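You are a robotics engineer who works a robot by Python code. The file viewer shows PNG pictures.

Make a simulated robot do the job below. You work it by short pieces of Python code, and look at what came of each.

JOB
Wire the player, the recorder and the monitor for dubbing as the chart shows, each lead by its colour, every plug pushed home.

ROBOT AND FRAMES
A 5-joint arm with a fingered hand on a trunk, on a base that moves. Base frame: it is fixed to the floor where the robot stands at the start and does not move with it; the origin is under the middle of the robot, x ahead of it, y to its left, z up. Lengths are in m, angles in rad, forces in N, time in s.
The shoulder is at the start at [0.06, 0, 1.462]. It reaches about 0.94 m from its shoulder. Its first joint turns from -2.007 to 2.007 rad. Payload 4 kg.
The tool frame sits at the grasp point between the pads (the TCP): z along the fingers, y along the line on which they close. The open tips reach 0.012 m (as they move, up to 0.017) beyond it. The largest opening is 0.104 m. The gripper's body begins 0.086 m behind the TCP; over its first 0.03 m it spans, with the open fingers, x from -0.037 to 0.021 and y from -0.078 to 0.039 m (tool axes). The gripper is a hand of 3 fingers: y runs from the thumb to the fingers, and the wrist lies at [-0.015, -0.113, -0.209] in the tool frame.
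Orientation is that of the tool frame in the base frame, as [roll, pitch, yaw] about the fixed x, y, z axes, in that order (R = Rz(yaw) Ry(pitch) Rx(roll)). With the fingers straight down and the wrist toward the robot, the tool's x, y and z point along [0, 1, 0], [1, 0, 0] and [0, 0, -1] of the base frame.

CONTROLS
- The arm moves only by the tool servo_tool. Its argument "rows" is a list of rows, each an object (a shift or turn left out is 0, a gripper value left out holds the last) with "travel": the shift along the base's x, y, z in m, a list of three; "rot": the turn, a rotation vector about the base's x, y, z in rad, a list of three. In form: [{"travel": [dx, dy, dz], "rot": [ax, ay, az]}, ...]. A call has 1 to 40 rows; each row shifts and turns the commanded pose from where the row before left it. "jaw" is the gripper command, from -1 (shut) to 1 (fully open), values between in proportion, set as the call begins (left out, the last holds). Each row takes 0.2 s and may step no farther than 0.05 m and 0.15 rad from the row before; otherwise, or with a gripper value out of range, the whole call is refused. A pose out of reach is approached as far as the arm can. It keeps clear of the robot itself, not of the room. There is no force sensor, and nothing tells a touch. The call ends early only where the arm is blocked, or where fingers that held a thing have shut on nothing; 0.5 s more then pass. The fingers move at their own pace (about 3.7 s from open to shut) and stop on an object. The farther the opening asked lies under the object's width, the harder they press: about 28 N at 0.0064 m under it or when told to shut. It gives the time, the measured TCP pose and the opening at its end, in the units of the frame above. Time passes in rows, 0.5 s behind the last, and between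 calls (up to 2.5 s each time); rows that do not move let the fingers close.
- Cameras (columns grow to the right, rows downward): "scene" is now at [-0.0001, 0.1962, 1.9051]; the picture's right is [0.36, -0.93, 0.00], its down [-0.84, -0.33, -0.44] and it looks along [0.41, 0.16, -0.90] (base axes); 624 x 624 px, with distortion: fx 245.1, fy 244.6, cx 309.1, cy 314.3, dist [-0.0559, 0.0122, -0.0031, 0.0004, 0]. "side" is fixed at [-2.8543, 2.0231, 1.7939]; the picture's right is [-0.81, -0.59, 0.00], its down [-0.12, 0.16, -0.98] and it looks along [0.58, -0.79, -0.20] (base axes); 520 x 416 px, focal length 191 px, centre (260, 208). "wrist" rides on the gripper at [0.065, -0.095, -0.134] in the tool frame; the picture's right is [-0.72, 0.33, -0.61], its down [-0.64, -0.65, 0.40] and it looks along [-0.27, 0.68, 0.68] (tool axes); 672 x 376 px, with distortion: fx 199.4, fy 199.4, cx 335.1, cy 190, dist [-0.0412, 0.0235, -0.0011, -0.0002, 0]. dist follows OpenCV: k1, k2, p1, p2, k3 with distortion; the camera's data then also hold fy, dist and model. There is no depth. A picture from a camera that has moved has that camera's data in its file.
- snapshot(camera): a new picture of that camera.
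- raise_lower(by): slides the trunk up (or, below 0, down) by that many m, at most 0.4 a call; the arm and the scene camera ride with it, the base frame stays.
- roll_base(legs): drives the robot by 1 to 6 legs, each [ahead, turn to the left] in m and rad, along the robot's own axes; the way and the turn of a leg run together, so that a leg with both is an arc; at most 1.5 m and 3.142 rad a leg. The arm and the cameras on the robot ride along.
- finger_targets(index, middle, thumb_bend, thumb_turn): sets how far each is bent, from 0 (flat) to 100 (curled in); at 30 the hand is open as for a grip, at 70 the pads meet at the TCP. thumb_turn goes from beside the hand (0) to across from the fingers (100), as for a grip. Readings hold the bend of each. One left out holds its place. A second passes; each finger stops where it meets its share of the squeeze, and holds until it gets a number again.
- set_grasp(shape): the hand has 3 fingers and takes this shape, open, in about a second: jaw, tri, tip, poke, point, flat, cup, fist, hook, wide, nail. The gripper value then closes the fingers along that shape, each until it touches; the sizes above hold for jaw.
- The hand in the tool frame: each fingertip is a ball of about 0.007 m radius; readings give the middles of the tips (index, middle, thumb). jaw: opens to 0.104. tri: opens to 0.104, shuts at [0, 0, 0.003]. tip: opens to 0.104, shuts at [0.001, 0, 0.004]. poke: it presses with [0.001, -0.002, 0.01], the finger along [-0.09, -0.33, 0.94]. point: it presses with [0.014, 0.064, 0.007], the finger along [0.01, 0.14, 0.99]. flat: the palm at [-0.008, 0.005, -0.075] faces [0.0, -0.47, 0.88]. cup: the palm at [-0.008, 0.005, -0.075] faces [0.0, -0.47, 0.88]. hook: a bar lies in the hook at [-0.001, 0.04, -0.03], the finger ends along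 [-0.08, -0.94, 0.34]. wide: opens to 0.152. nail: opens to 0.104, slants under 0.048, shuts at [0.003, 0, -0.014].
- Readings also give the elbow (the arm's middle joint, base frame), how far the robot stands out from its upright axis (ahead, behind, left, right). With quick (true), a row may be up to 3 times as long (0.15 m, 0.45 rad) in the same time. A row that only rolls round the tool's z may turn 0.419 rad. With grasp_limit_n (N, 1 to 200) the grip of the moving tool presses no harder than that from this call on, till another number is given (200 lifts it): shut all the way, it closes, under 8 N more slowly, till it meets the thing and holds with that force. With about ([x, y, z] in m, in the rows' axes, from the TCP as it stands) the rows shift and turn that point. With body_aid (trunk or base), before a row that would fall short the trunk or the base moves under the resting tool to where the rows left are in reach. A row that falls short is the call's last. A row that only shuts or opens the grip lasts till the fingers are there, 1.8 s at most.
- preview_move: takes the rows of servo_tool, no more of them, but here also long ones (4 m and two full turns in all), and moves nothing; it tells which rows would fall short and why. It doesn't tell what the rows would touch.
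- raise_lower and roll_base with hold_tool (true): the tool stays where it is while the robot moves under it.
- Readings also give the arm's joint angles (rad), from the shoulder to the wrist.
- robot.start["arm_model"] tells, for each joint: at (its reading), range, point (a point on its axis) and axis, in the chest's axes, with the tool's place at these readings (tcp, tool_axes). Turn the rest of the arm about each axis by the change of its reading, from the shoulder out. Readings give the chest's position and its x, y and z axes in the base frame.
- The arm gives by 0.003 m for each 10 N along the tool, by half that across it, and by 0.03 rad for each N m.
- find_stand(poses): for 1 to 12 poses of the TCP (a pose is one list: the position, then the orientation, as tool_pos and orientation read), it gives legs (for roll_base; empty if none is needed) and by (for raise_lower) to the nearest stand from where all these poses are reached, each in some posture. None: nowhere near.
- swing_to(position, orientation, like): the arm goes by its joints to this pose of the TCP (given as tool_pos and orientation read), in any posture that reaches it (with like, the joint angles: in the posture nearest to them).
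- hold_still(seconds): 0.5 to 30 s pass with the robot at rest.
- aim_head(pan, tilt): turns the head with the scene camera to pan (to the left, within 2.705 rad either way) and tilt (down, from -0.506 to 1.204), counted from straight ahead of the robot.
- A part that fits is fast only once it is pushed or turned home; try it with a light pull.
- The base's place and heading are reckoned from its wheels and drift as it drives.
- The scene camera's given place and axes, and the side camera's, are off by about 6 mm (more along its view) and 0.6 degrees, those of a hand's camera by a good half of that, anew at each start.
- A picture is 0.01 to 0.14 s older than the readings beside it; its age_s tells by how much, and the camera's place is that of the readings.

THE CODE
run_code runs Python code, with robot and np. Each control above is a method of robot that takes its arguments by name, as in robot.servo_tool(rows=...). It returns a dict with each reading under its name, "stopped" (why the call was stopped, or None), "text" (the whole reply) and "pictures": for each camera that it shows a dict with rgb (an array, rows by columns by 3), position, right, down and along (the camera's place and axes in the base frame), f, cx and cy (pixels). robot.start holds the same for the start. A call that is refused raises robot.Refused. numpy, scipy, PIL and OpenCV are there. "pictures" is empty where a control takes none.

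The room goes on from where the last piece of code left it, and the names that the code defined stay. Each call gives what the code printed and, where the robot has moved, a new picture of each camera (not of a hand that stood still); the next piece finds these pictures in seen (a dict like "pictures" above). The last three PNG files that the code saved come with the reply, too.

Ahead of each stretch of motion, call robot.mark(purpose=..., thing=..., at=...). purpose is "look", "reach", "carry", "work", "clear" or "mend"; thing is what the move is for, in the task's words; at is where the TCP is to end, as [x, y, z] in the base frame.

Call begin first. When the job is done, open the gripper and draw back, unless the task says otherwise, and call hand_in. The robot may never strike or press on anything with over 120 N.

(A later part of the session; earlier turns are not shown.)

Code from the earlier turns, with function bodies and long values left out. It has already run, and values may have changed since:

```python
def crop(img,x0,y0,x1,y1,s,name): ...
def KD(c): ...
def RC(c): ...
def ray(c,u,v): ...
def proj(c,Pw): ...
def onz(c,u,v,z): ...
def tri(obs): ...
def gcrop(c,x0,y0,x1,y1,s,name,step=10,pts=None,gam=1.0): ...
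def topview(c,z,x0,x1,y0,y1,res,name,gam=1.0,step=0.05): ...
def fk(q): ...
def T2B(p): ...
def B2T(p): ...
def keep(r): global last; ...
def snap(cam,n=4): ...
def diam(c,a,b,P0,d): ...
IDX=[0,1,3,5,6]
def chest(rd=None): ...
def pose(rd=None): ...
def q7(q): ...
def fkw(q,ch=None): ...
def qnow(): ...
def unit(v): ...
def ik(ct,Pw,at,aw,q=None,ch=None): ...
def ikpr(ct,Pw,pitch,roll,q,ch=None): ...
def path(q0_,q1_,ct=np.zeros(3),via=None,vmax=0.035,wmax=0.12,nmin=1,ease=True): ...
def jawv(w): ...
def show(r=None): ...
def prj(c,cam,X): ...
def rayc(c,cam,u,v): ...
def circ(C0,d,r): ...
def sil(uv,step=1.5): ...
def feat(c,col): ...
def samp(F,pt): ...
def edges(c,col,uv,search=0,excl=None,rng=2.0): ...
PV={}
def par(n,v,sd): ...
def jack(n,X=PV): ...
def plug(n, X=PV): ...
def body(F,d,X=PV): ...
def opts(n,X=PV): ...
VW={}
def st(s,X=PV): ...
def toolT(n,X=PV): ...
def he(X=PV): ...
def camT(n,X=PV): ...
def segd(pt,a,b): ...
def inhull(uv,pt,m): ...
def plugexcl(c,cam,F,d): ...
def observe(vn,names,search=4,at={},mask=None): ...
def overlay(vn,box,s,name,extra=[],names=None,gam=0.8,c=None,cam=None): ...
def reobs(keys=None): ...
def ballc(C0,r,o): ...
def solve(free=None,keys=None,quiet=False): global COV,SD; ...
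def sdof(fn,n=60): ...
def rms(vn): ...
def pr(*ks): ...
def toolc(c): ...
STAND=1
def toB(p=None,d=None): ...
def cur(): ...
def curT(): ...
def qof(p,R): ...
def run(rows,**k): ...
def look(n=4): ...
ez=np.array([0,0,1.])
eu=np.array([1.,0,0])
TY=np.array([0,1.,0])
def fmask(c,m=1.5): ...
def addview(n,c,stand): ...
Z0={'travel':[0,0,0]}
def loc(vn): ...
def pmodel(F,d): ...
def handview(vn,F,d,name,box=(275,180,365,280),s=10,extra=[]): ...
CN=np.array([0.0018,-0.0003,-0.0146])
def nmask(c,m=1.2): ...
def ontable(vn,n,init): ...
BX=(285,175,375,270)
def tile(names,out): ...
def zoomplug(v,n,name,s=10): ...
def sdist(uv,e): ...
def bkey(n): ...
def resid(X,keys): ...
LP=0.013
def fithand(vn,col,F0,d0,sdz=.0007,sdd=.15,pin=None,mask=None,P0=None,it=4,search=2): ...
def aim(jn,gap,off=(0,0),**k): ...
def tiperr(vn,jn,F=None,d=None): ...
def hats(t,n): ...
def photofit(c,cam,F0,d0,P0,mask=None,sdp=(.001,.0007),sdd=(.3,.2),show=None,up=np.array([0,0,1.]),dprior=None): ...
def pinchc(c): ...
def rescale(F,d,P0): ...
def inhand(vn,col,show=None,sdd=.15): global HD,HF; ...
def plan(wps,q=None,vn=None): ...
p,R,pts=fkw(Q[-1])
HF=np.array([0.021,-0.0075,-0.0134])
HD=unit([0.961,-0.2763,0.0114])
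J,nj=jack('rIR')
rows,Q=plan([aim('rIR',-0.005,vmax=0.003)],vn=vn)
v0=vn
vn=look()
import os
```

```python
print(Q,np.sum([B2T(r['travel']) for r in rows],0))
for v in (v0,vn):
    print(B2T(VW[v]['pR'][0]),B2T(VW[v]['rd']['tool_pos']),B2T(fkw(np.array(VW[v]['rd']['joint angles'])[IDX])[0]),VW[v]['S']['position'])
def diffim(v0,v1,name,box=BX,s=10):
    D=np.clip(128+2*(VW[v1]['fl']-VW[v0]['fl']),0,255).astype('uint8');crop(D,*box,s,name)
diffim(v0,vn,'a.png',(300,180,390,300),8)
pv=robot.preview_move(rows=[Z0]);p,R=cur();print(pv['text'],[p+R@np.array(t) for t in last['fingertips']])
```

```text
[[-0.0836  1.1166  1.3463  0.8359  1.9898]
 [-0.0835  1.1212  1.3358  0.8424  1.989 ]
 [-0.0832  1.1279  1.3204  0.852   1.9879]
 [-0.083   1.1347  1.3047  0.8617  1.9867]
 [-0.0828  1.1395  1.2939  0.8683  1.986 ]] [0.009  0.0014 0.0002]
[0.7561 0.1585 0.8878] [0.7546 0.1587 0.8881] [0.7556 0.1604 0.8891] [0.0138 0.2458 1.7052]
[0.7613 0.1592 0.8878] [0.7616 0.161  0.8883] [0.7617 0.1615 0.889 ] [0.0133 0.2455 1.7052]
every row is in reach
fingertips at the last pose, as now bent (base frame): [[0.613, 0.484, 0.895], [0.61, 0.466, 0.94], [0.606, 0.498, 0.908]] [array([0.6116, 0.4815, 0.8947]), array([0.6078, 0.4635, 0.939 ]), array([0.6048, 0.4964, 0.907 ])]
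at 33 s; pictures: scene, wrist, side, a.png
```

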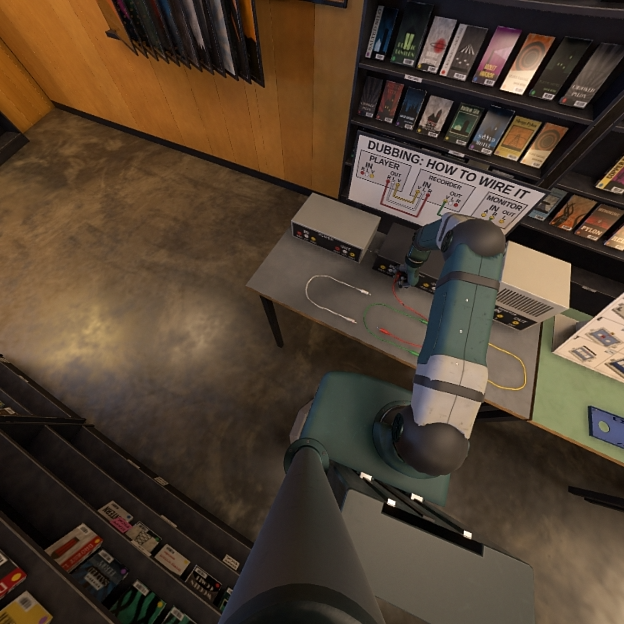

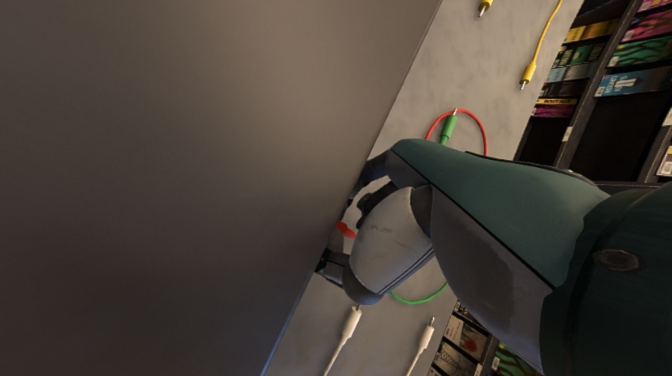

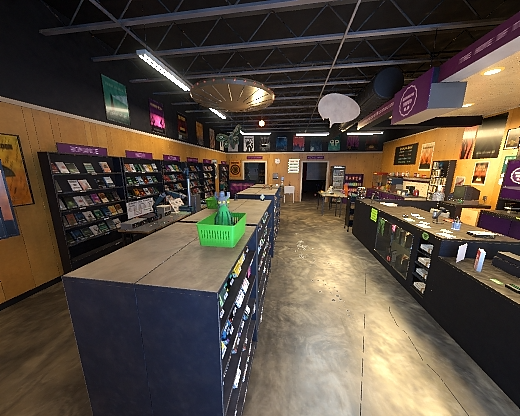

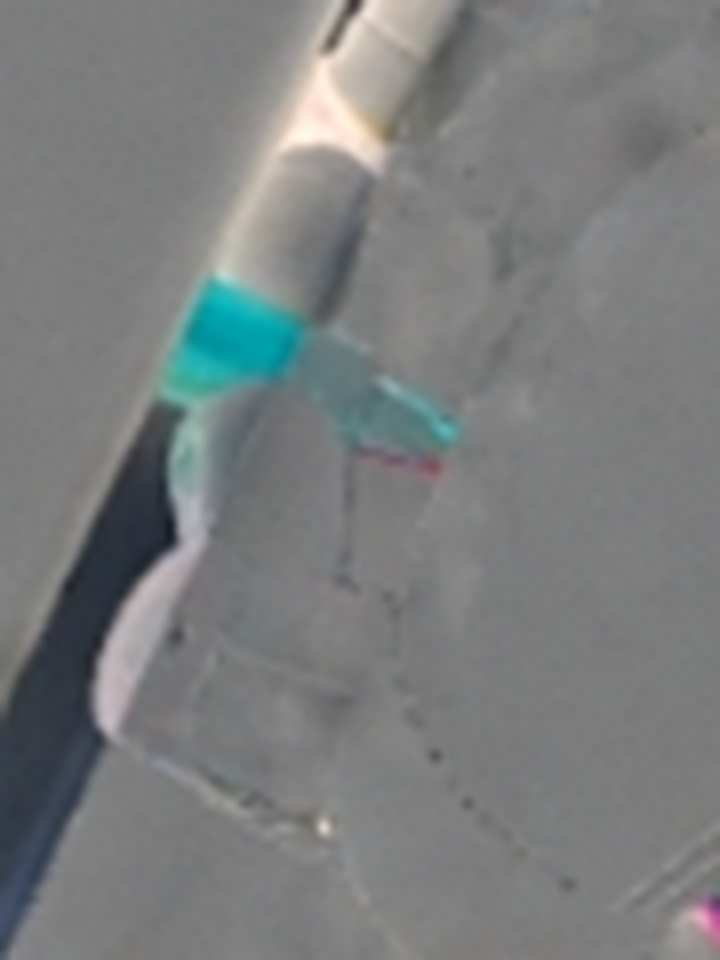

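```python
def nudge(jn,din,left=0,up=0,step=0.002,settle=1,**k):
    J,n=jack(jn);v=toB(d=din*n+left*np.cross(ez,n)+up*ez);m=max(1,int(np.ceil(np.linalg.norm(v)/step)))
    return run([{'travel':(v/m).tolist()}]*m+[Z0]*settle,**k)
def lag(jn):
    t=np.array(robot.preview_move(rows=[Z0])['fingertips at the last pose, as now bent (base frame)']);p,R=cur();J,n=jack(jn)
    e=np.array([n,np.cross(ez,n),ez])@st(STAND)[1]@(t-(p+np.array(last['fingertips'])@R.T)).mean(0);print('aim minus measured (in,left,up) mm',(e*1000).round(1))
nudge('rIR',0.003,-0.0006)
v1=vn;vn=look();observe(vn,['Wf','Wn'],2);loc(vn);tiperr(vn,'rIR');lag('rIR')
diffim(v0,vn,'a.png',(300,180,390,300),8);handview(vn,HF,HD,'b.png',BX,8)
```

```text
t 34.2 stopped None TCP(T) [0.766  0.1594 0.8891] ori [-2.559, 0.145, 0.251] w 0.005 bend [75.0, 100.0, 50.0, 100.0] 
 tips [[0.0074, 0.0078, -0.0144], [-0.0082, -0.0018, -0.0593], [0.0016, -0.0121, -0.0156]] q [-0.086  1.138  1.293  0.869  1.995] chest [0.1223, 0.0837, 1.2624]
Wf:0.60(26) Wn:0.46(20)
corr [ 0.0009  0.0007 -0.0005 -0.0001 -0.0002 -0.0011]
pin end from jack (in,left,up) mm [ 5.1 -0.3  0.2] axis (left,up) deg [-0.3  0. ]
aim minus measured (in,left,up) mm [ 4.7  0.4 -0.4]
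at 34 s; pictures: scene, wrist, side, a.png, b.png
```

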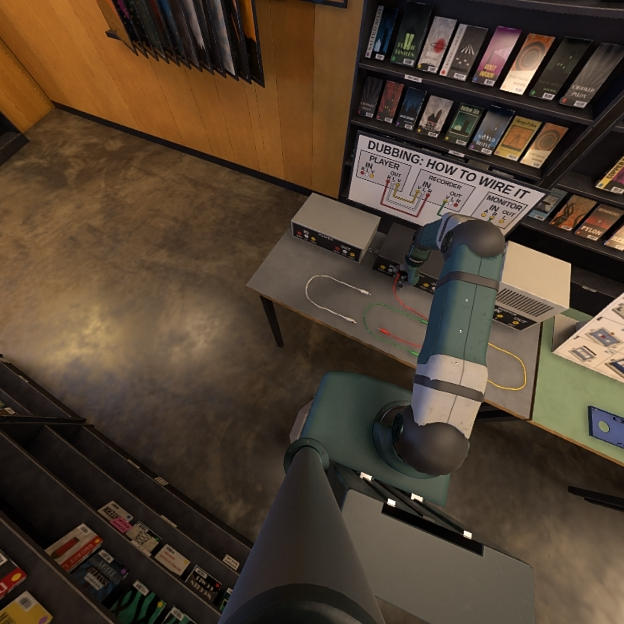

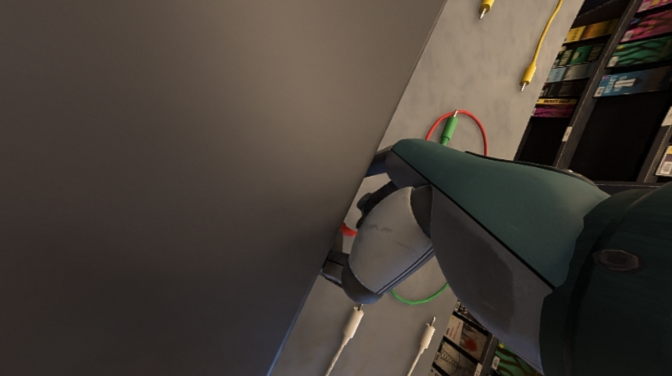

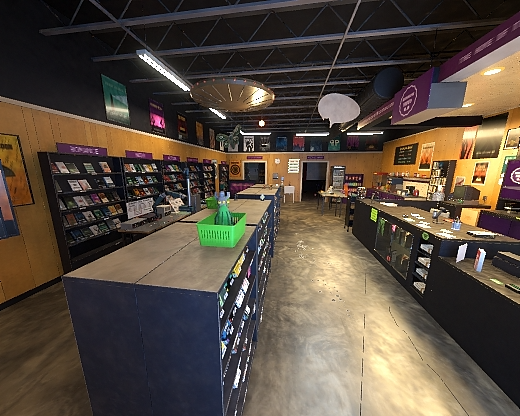

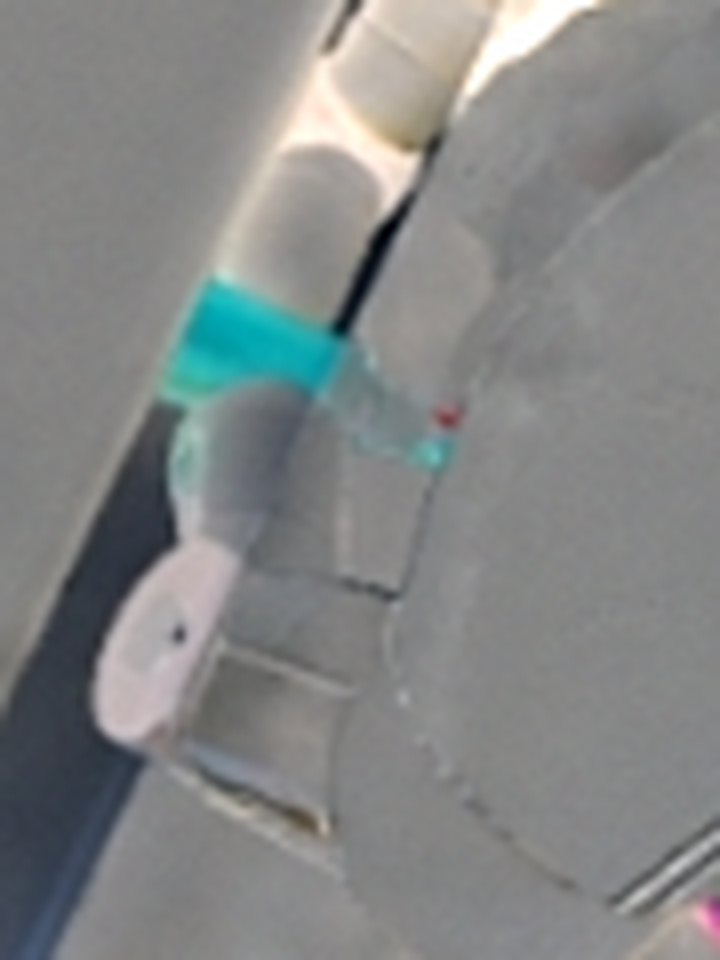

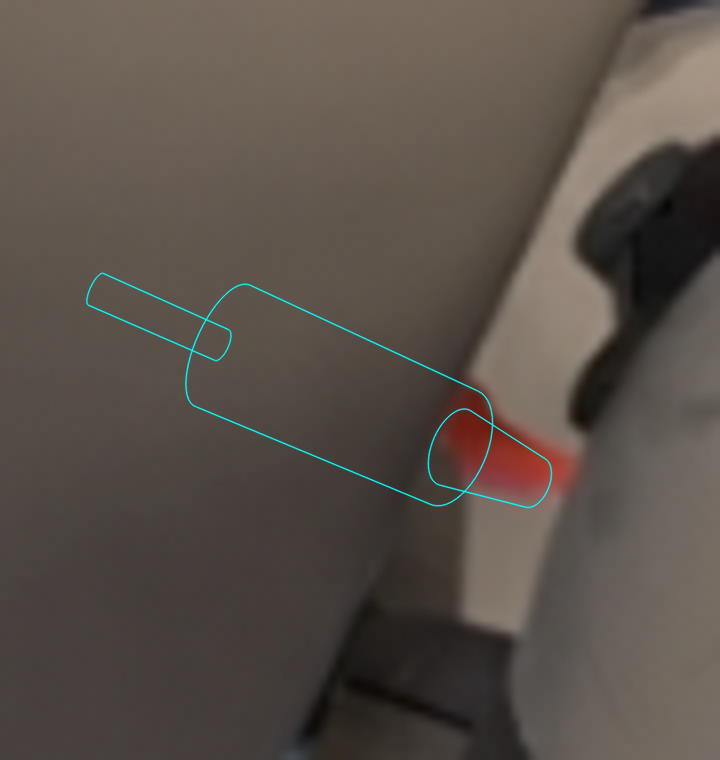

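```python
nudge('rIR',0.009,step=0.0025)
v1=vn;vn=look();observe(vn,['Wf','Wn'],2);loc(vn);tiperr(vn,'rIR');lag('rIR')
diffim(v0,vn,'a.png',(300,160,440,320),6);handview(vn,HF,HD,'b.png',(300,160,440,320),6)
gcrop(VW[vn]['S'],370,250,430,310,14,'c.png',step=20,gam=.7)
```

```text
t 35.8 stopped None TCP(T) [0.7709 0.1599 0.889 ] ori [-2.559, 0.145, 0.253] w 0.0039 bend [75.0, 100.0, 50.0, 100.0] 
 tips [[0.005, 0.0081, -0.0134], [-0.0082, -0.0018, -0.0593], [-0.0002, -0.0109, -0.0164]] q [-0.084  1.157  1.251  0.892  1.991] chest [0.1216, 0.0825, 1.2613]
Wf:0.67(27) Wn:0.63(21)
corr [ 0.0004  0.0003  0.0001  0.0002  0.0008 -0.0003]
pin end from jack (in,left,up) mm [11.9 -0.3  1.1] axis (left,up) deg [-0.3  0.2]
aim minus measured (in,left,up) mm [ 5.2  0.5 -0.7]
at 36 s; pictures: scene, wrist, side, a.png, b.png, c.png
```

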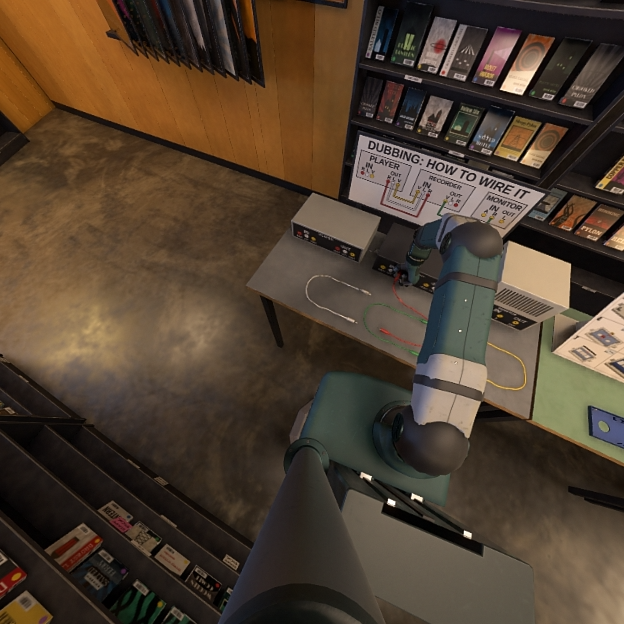

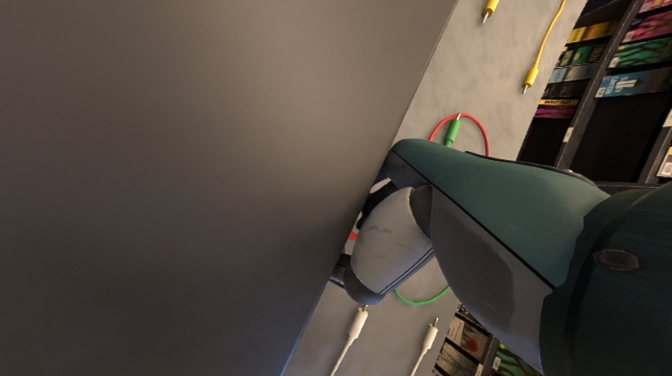

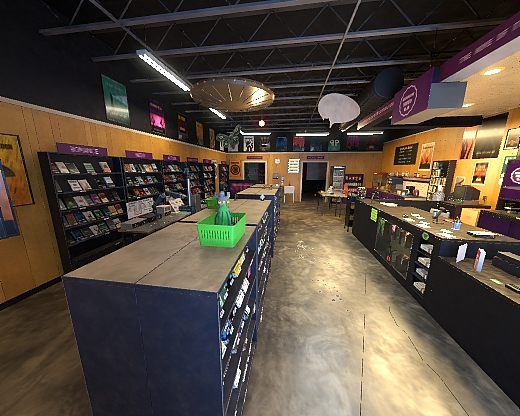

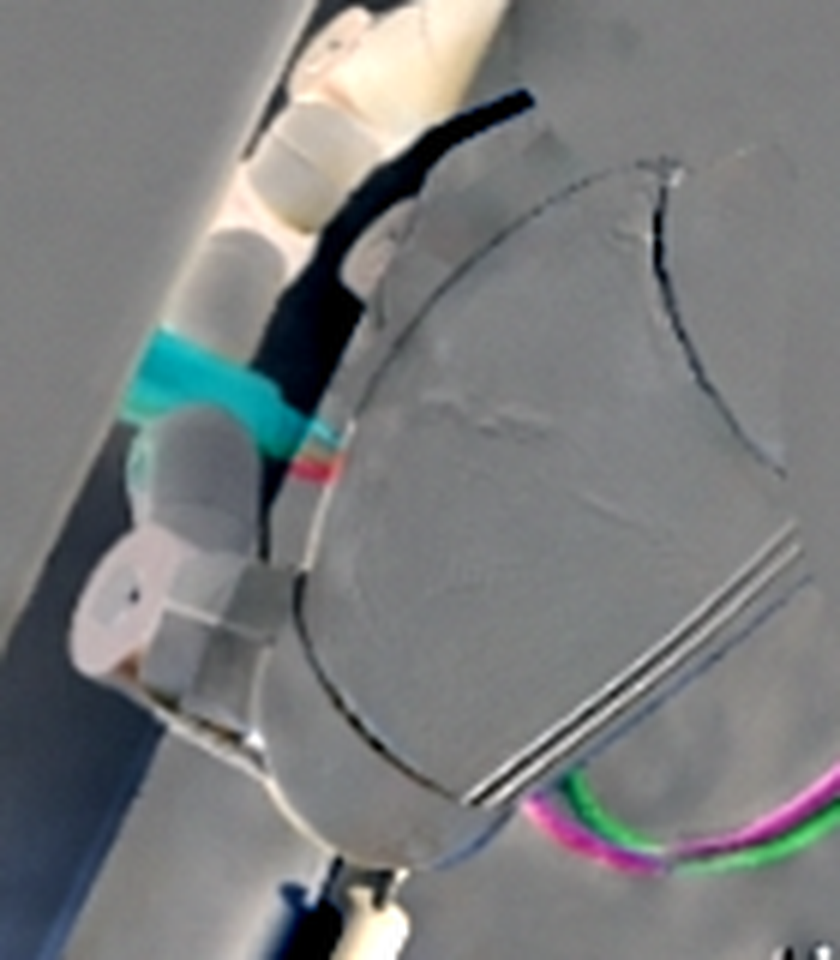

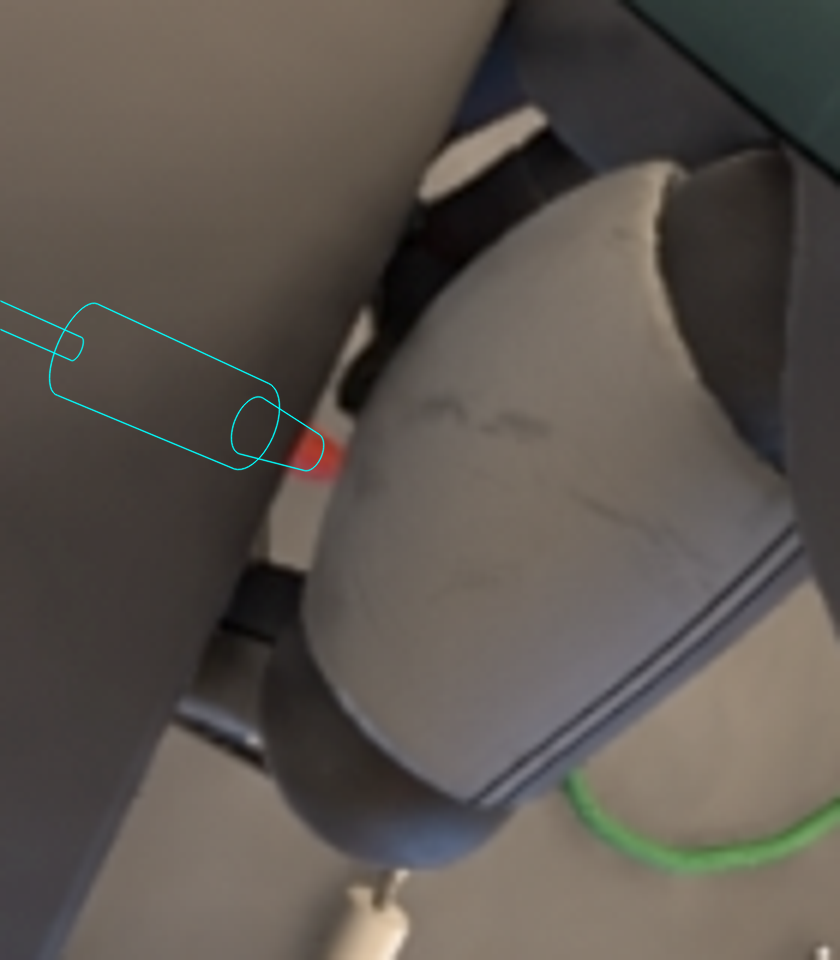

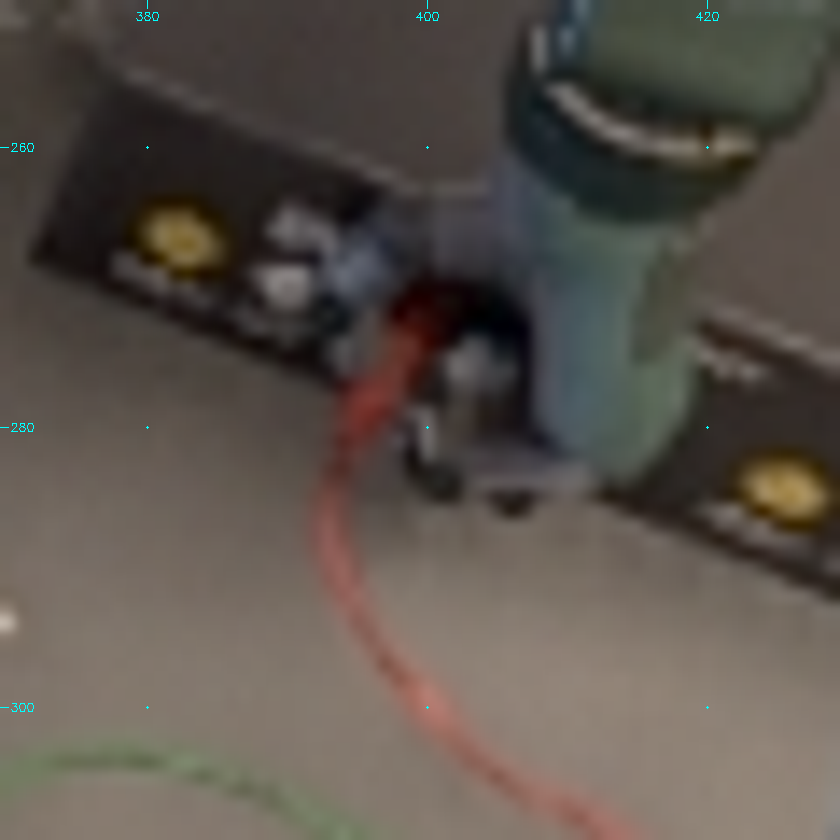

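```python
nudge('rIR',0.004,0,-0.0005,step=0.002)
v1=vn;vn=look();observe(vn,['Wf','Wn'],2);loc(vn);tiperr(vn,'rIR');lag('rIR')
diffim(v1,vn,'a.png',(300,160,440,320),6);handview(vn,HF,HD,'b.png',(300,160,440,320),6)
gcrop(VW[vn]['S'],370,250,430,310,14,'c.png',step=20,gam=.7)
for v in list(VW)[-5:]: print(v,B2T(VW[v]['pR'][0]),B2T(VW[v]['S']['position']))
```

```text
t 36.6 stopped None TCP(T) [0.7767 0.1603 0.8891] ori [-2.558, 0.143, 0.251] w 0.004 bend [75.0, 100.0, 50.0, 100.0] 
 tips [[0.005, 0.0081, -0.0134], [-0.0082, -0.0018, -0.0593], [-0.0009, -0.0115, -0.0158]] q [-0.082  1.168  1.23   0.899  1.99 ] chest [0.1216, 0.0824, 1.2613]
Wf:0.31(25) Wn:0.47(20)
corr [-0.0006 -0.0002  0.001   0.0006  0.0018  0.0007]
pin end from jack (in,left,up) mm [15.6 -0.4  0.3] axis (left,up) deg [-0.4  0.2]
aim minus measured (in,left,up) mm [ 4.2 -0.3  0.3]
15 [0.7561 0.1585 0.8878] [0.1261 0.2114 1.7052]
16 [0.7613 0.1592 0.8878] [0.1255 0.2114 1.7052]
17 [0.7638 0.1591 0.889 ] [0.1253 0.211  1.7052]
18 [0.7712 0.1596 0.8891] [0.1237 0.2114 1.7052]
19 [0.7758 0.1602 0.8875] [0.1238 0.2114 1.7052]
at 37 s; pictures: scene, wrist, side, a.png, b.png, c.png
```

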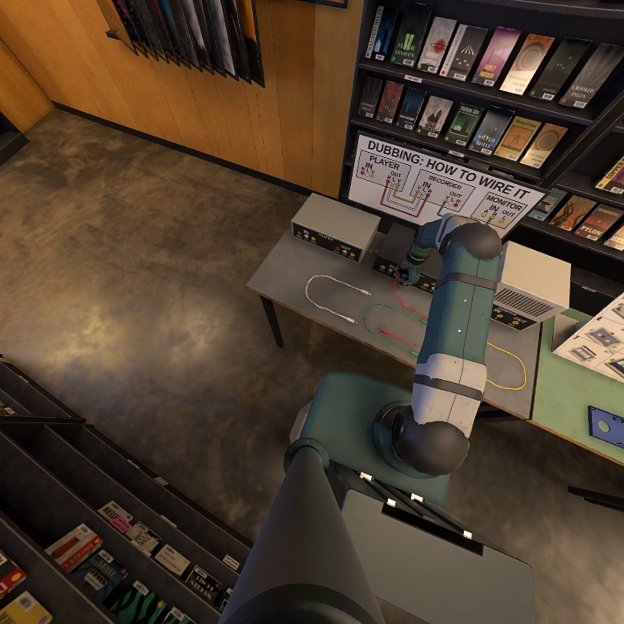

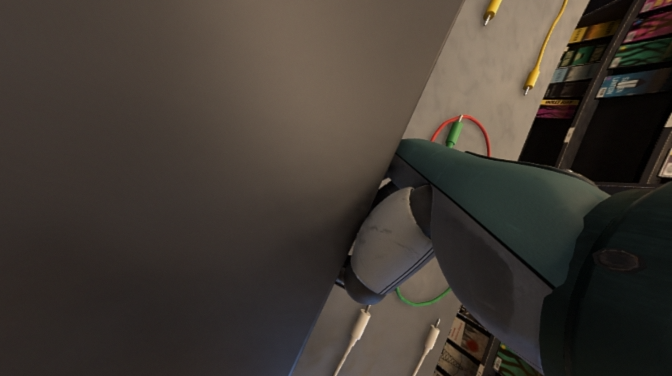

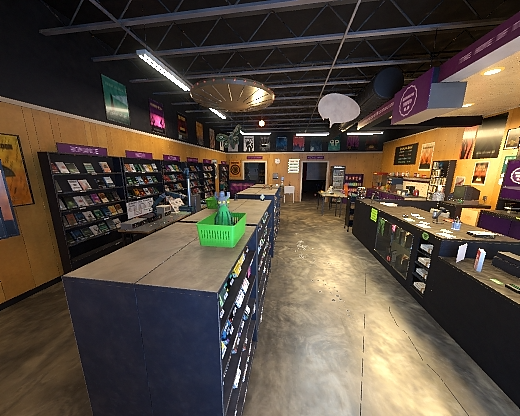

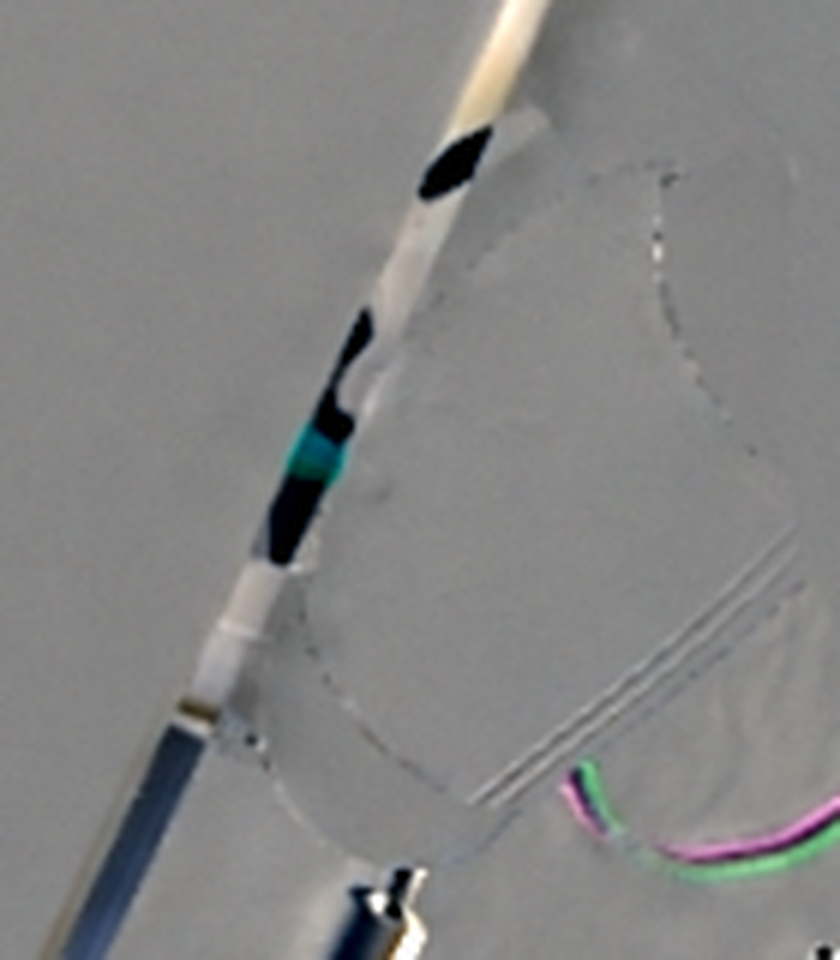

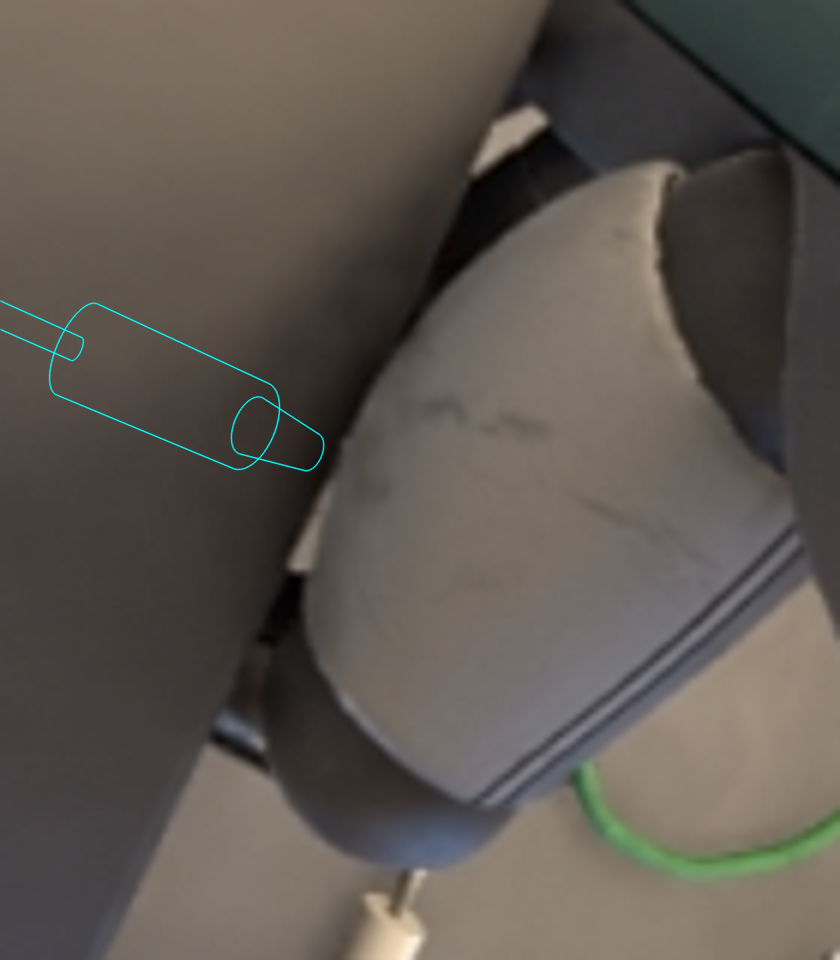

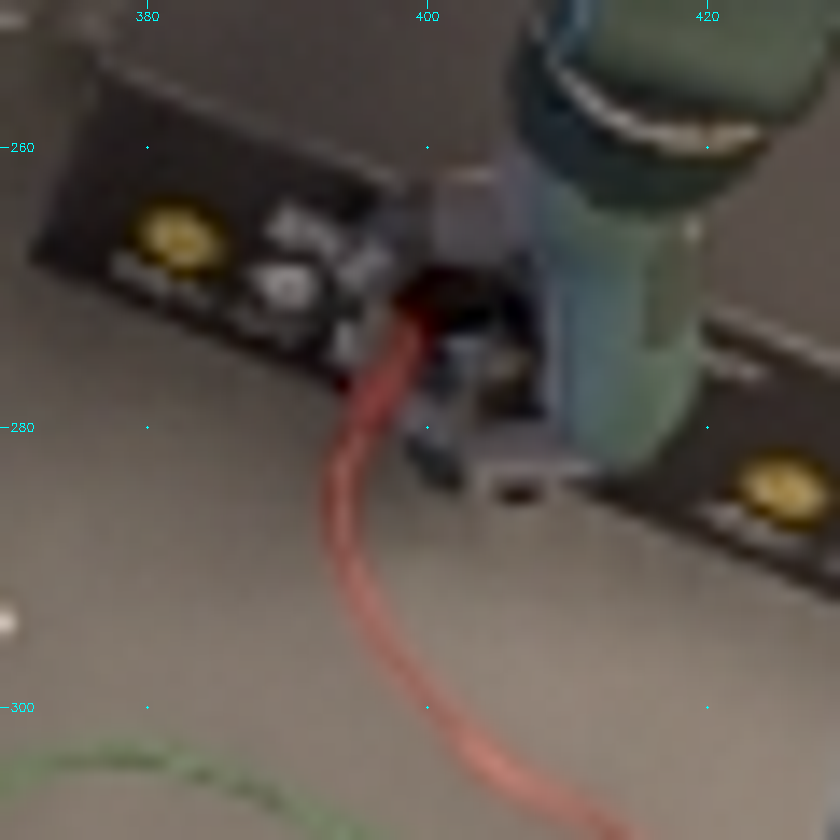

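```python
def report(jn,feats=[]):
    global vn
    vn=look()
    if feats: observe(vn,feats,2);loc(vn)
    tiperr(vn,jn);print('head',B2T(VW[vn]['S']['position']),VW[vn]['S']['along'],last['robot x, y, heading'])
v1=vn
nudge('rIR',0.0025,0,0,step=0.0015)
report('rIR',['Wf','Wn']);lag('rIR')
diffim(v1,vn,'a.png',(300,160,440,320),6)
gcrop(VW[vn]['S'],370,250,430,310,14,'c.png',step=20,gam=.7)
```

```text
t 37.3 stopped None TCP(T) [0.7766 0.1594 0.8902] ori [-2.558, 0.143, 0.251] w 0.004 bend [75.0, 100.0, 50.0, 100.0] 
 tips [[0.0039, 0.0087, -0.0123], [-0.0082, -0.0018, -0.0593], [-0.0009, -0.0115, -0.0158]] q [-0.08   1.173  1.222  0.904  1.99 ] chest [0.1221, 0.0825, 1.2624]
Wf:0.70(29) Wn:0.30(18)
corr [ 0.0001  0.0004  0.0004  0.0004  0.001  -0.0004]
pin end from jack (in,left,up) mm [16.9 -0.9  0.2] axis (left,up) deg [-0.4  0.2]
head [0.1228 0.2112 1.7052] [ 0.2497  0.3584 -0.8996] [0.1224, 0.0855, 0.593]
aim minus measured (in,left,up) mm [6.4 0.4 0.2]
at 37 s; pictures: scene, wrist, side, a.png, c.png
```

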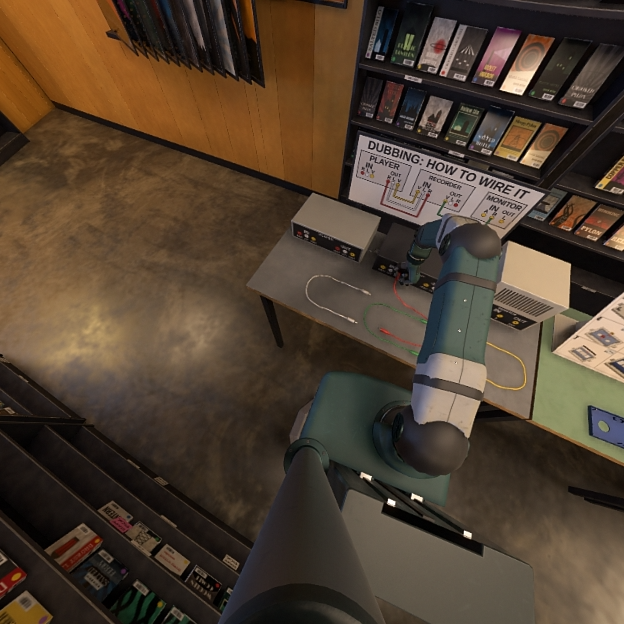

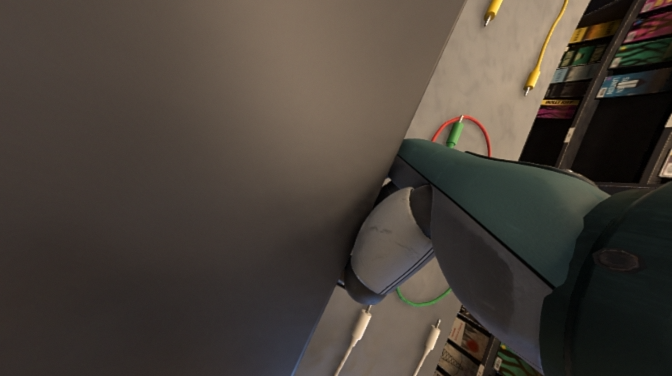

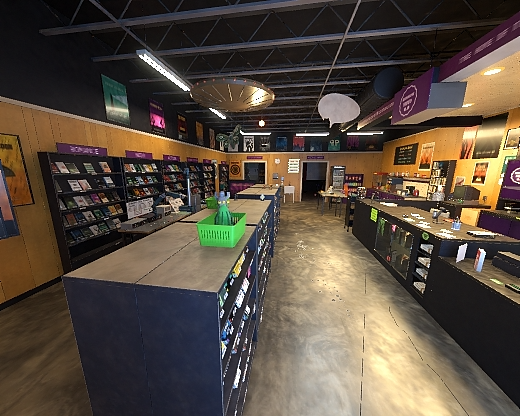

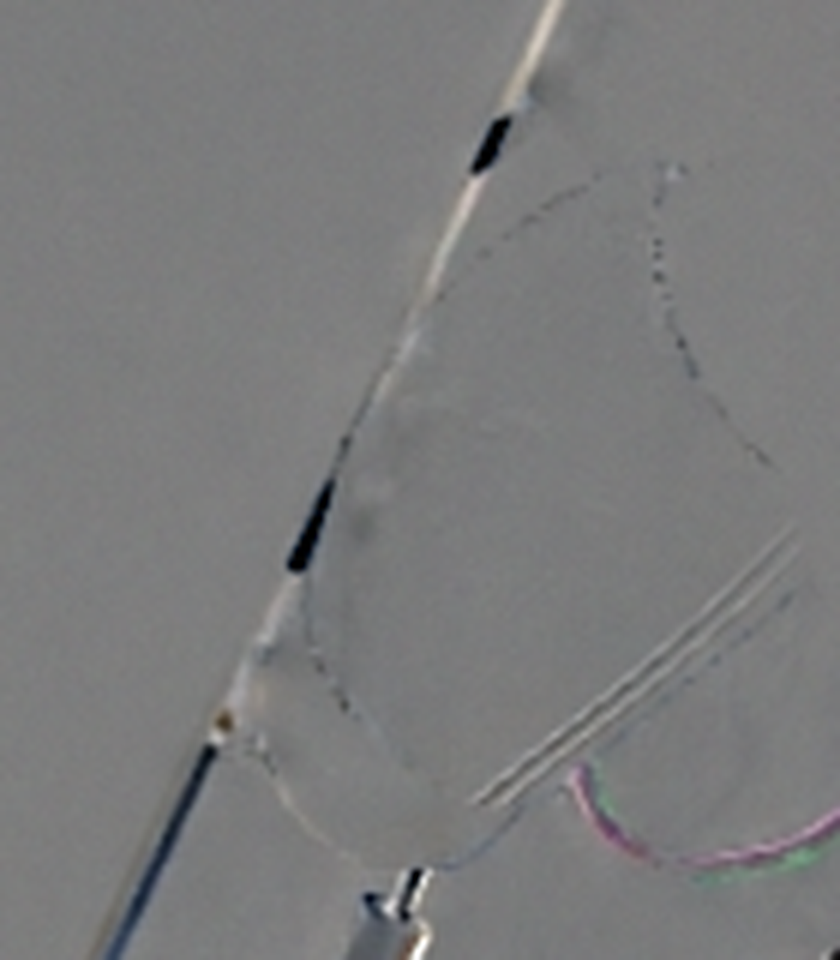

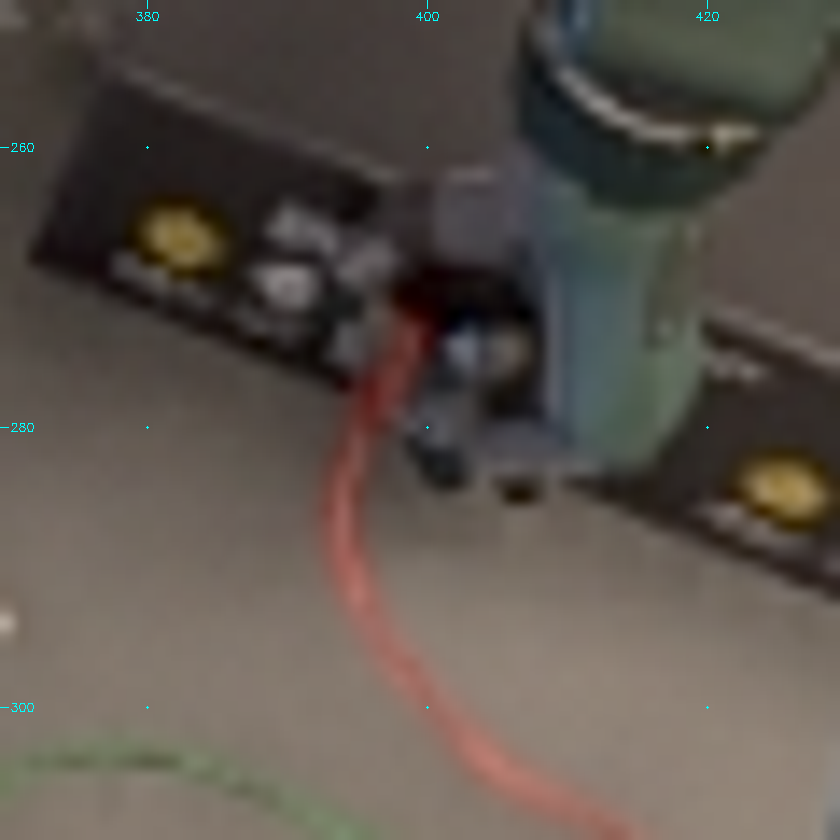

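```python
v1=vn
nudge('rIR',-0.0095,0,0,step=0.003)
report('rIR',['Wf','Wn']);lag('rIR')
handview(vn,HF,HD,'b.png',(300,160,440,320),6)
gcrop(VW[vn]['S'],370,250,430,310,14,'c.png',step=20,gam=.7)
```

```text
t 38.5 stopped None TCP(T) [0.7744 0.1601 0.8896] ori [-2.558, 0.142, 0.252] w 0.0039 bend [75.0, 100.0, 50.0, 100.0] 
 tips [[0.0046, 0.0082, -0.0129], [-0.0082, -0.0018, -0.0593], [0.0011, -0.0119, -0.0146]] q [-0.08   1.157  1.251  0.888  1.988] chest [0.1235, 0.0826, 1.2616]
Wf:0.63(26) Wn:0.48(19)
corr [ 0.0003  0.0004 -0.0001  0.0001 -0.0001 -0.0004]
pin end from jack (in,left,up) mm [14.9 -1.3  0.8] axis (left,up) deg [-0.2  0.3]
head [0.1261 0.2116 1.7052] [ 0.2485  0.3574 -0.9003] [0.1226, 0.0857, 0.593]
aim minus measured (in,left,up) mm [-1.   1.6 -0.7]
at 39 s; pictures: scene, wrist, side, b.png, c.png
```

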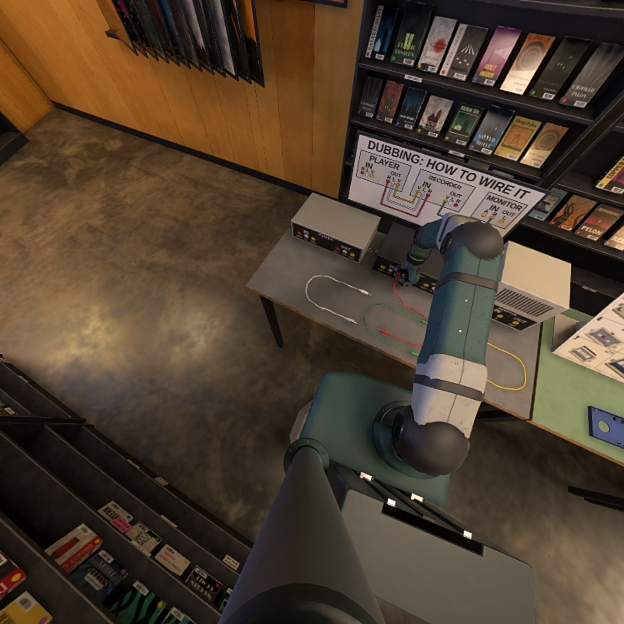

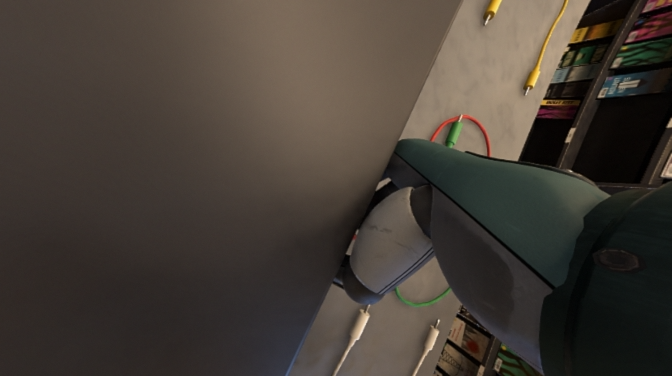

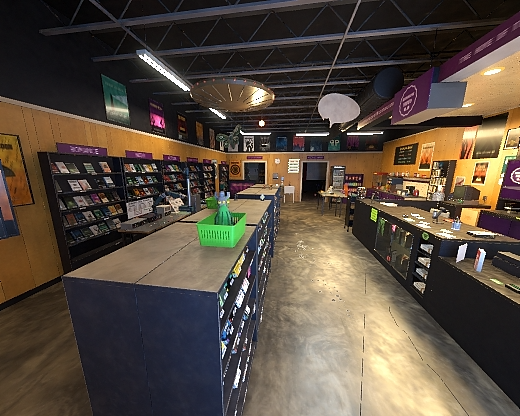

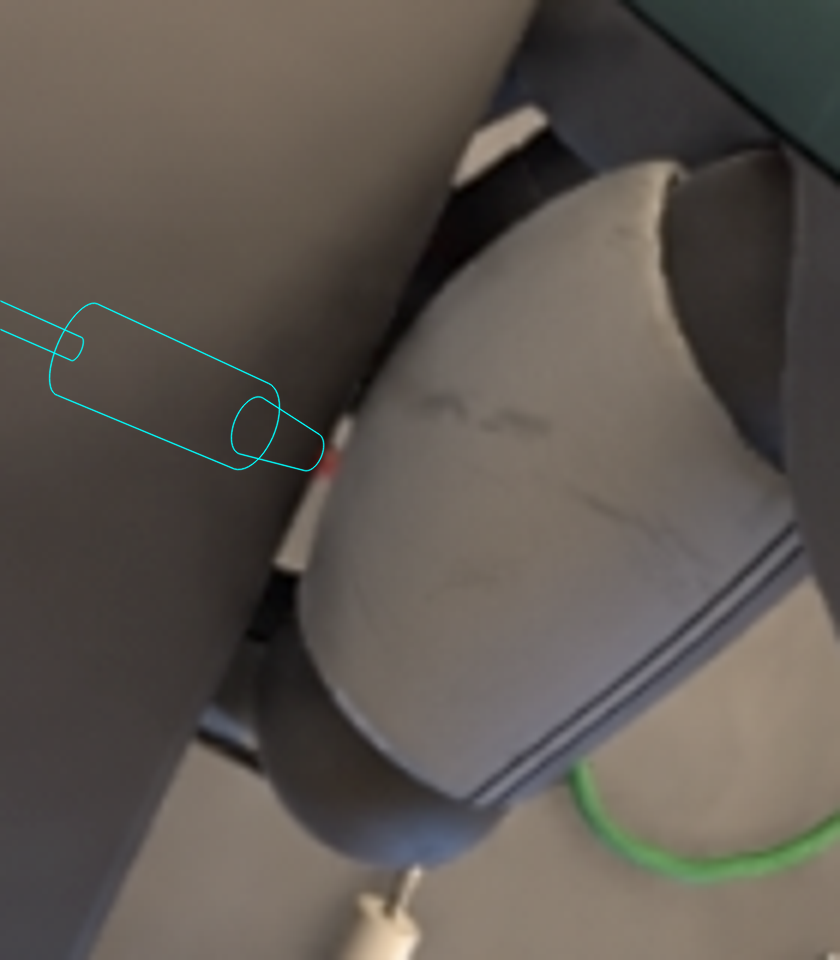

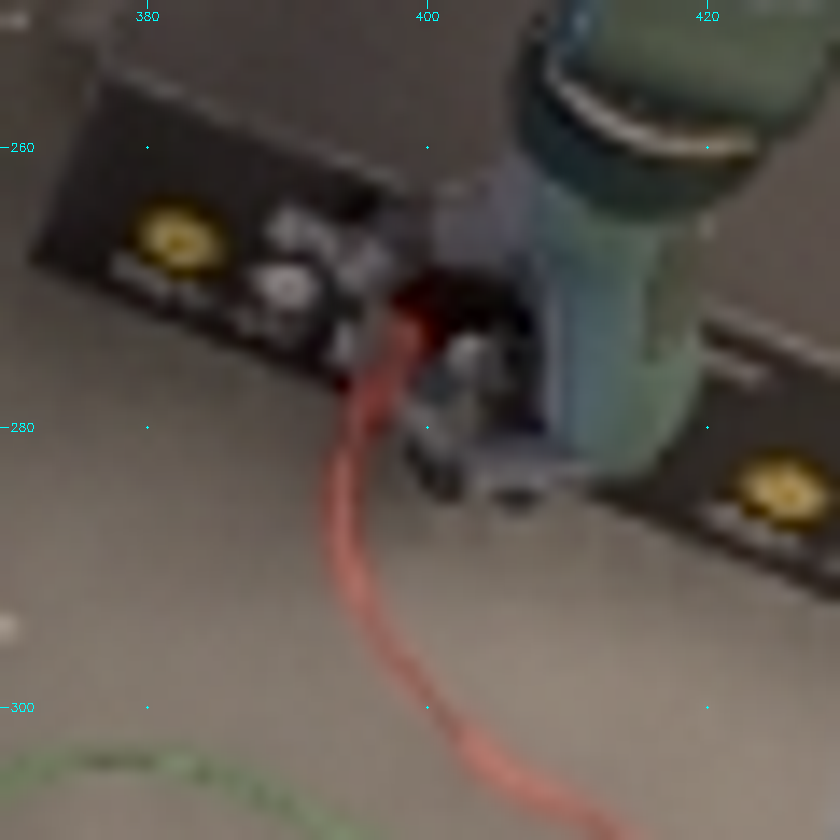

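```python
def nperp(d): return np.array([d[1],-d[0],0.])
def cur_wp(shift,**k):
    p,R=curT();return dict(ct=CN,P=p+R@CN+shift,at=R.T@eu,aw=eu,**k)
CN=np.array([0.003,-0.001,-0.0148])
p,R=curT()
out=-0.028*R[:,2]-0.014*eu
robot.mark(purpose='clear',thing='red plug in recorder IN RIGHT',at=toB(p+out).tolist())
rows,Q=plan([cur_wp(out,vmax=0.012)])
run([Z0]+rows,jaw=jawv(0.023))
F,d=plug('Wf');G=F-0.0215*d
robot.mark(purpose='reach',thing='white lead, far plug',at=toB(G).tolist())
rows,Q=plan([dict(ct=CN,P=G+[0,0,0.03],at=TY,aw=-nperp(d),via=[G+[0.0,-0.05,0.08]],seed=[-.3,1,2,-.5,.6],wmax=.14)]);print(len(rows),Q[-1])
run(rows+[Z0])
vn=look()
par('Rr',[0,0,0],[.005,.06,.06])
SEAT={'Rr':'rIR'}
_plug=plug
def plug(n,X=PV):
    if n in SEAT:
        J,a=jack(SEAT[n],X);g,l,u=X[n];d=unit(a+l*np.cross(ez,a)+u*ez);return J+0.004*a-(g+0.004)*d,d
    a=X[n];return np.array([a[0],a[1],X['zt'][0]+X['Rb'][0]]),np.array([np.cos(a[2]),np.sin(a[2]),0])
overlay(vn,(100,0,560,376),2.7,'c.png',names=['pOR','pOL','pOV','rIV','rIL','rIR','Wf','Rr'])
```

```text
t 40.5 stopped None TCP(T) [0.7587 0.1439 0.9103] ori [-2.556, 0.145, 0.251] w 0.0244 bend [71.0, 93.0, 50.0, 100.0] 
 tips [[0.0027, 0.0193, -0.0136], [-0.0078, -0.0036, -0.0481], [0.0018, -0.0196, -0.0145]] q [-0.059  1.065  1.37   0.864  1.967] chest [0.1234, 0.0827, 1.2616]
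17 [-0.2884  0.9689  2.0448 -0.5821  0.5002]
t 44.5 stopped None TCP(T) [0.6717 0.2523 0.8818] ori [-3.139, -0.316, 2.059] w 0.0244 bend [71.0, 93.0, 50.0, 100.0] 
 tips [[0.0027, 0.0193, -0.0136], [-0.0078, -0.0036, -0.0481], [0.0018, -0.0196, -0.0145]] q [-0.29   0.967  2.047 -0.581  0.497] chest [0.1233, 0.0825, 1.2616]
at 44 s; pictures: scene, wrist, side, c.png
```

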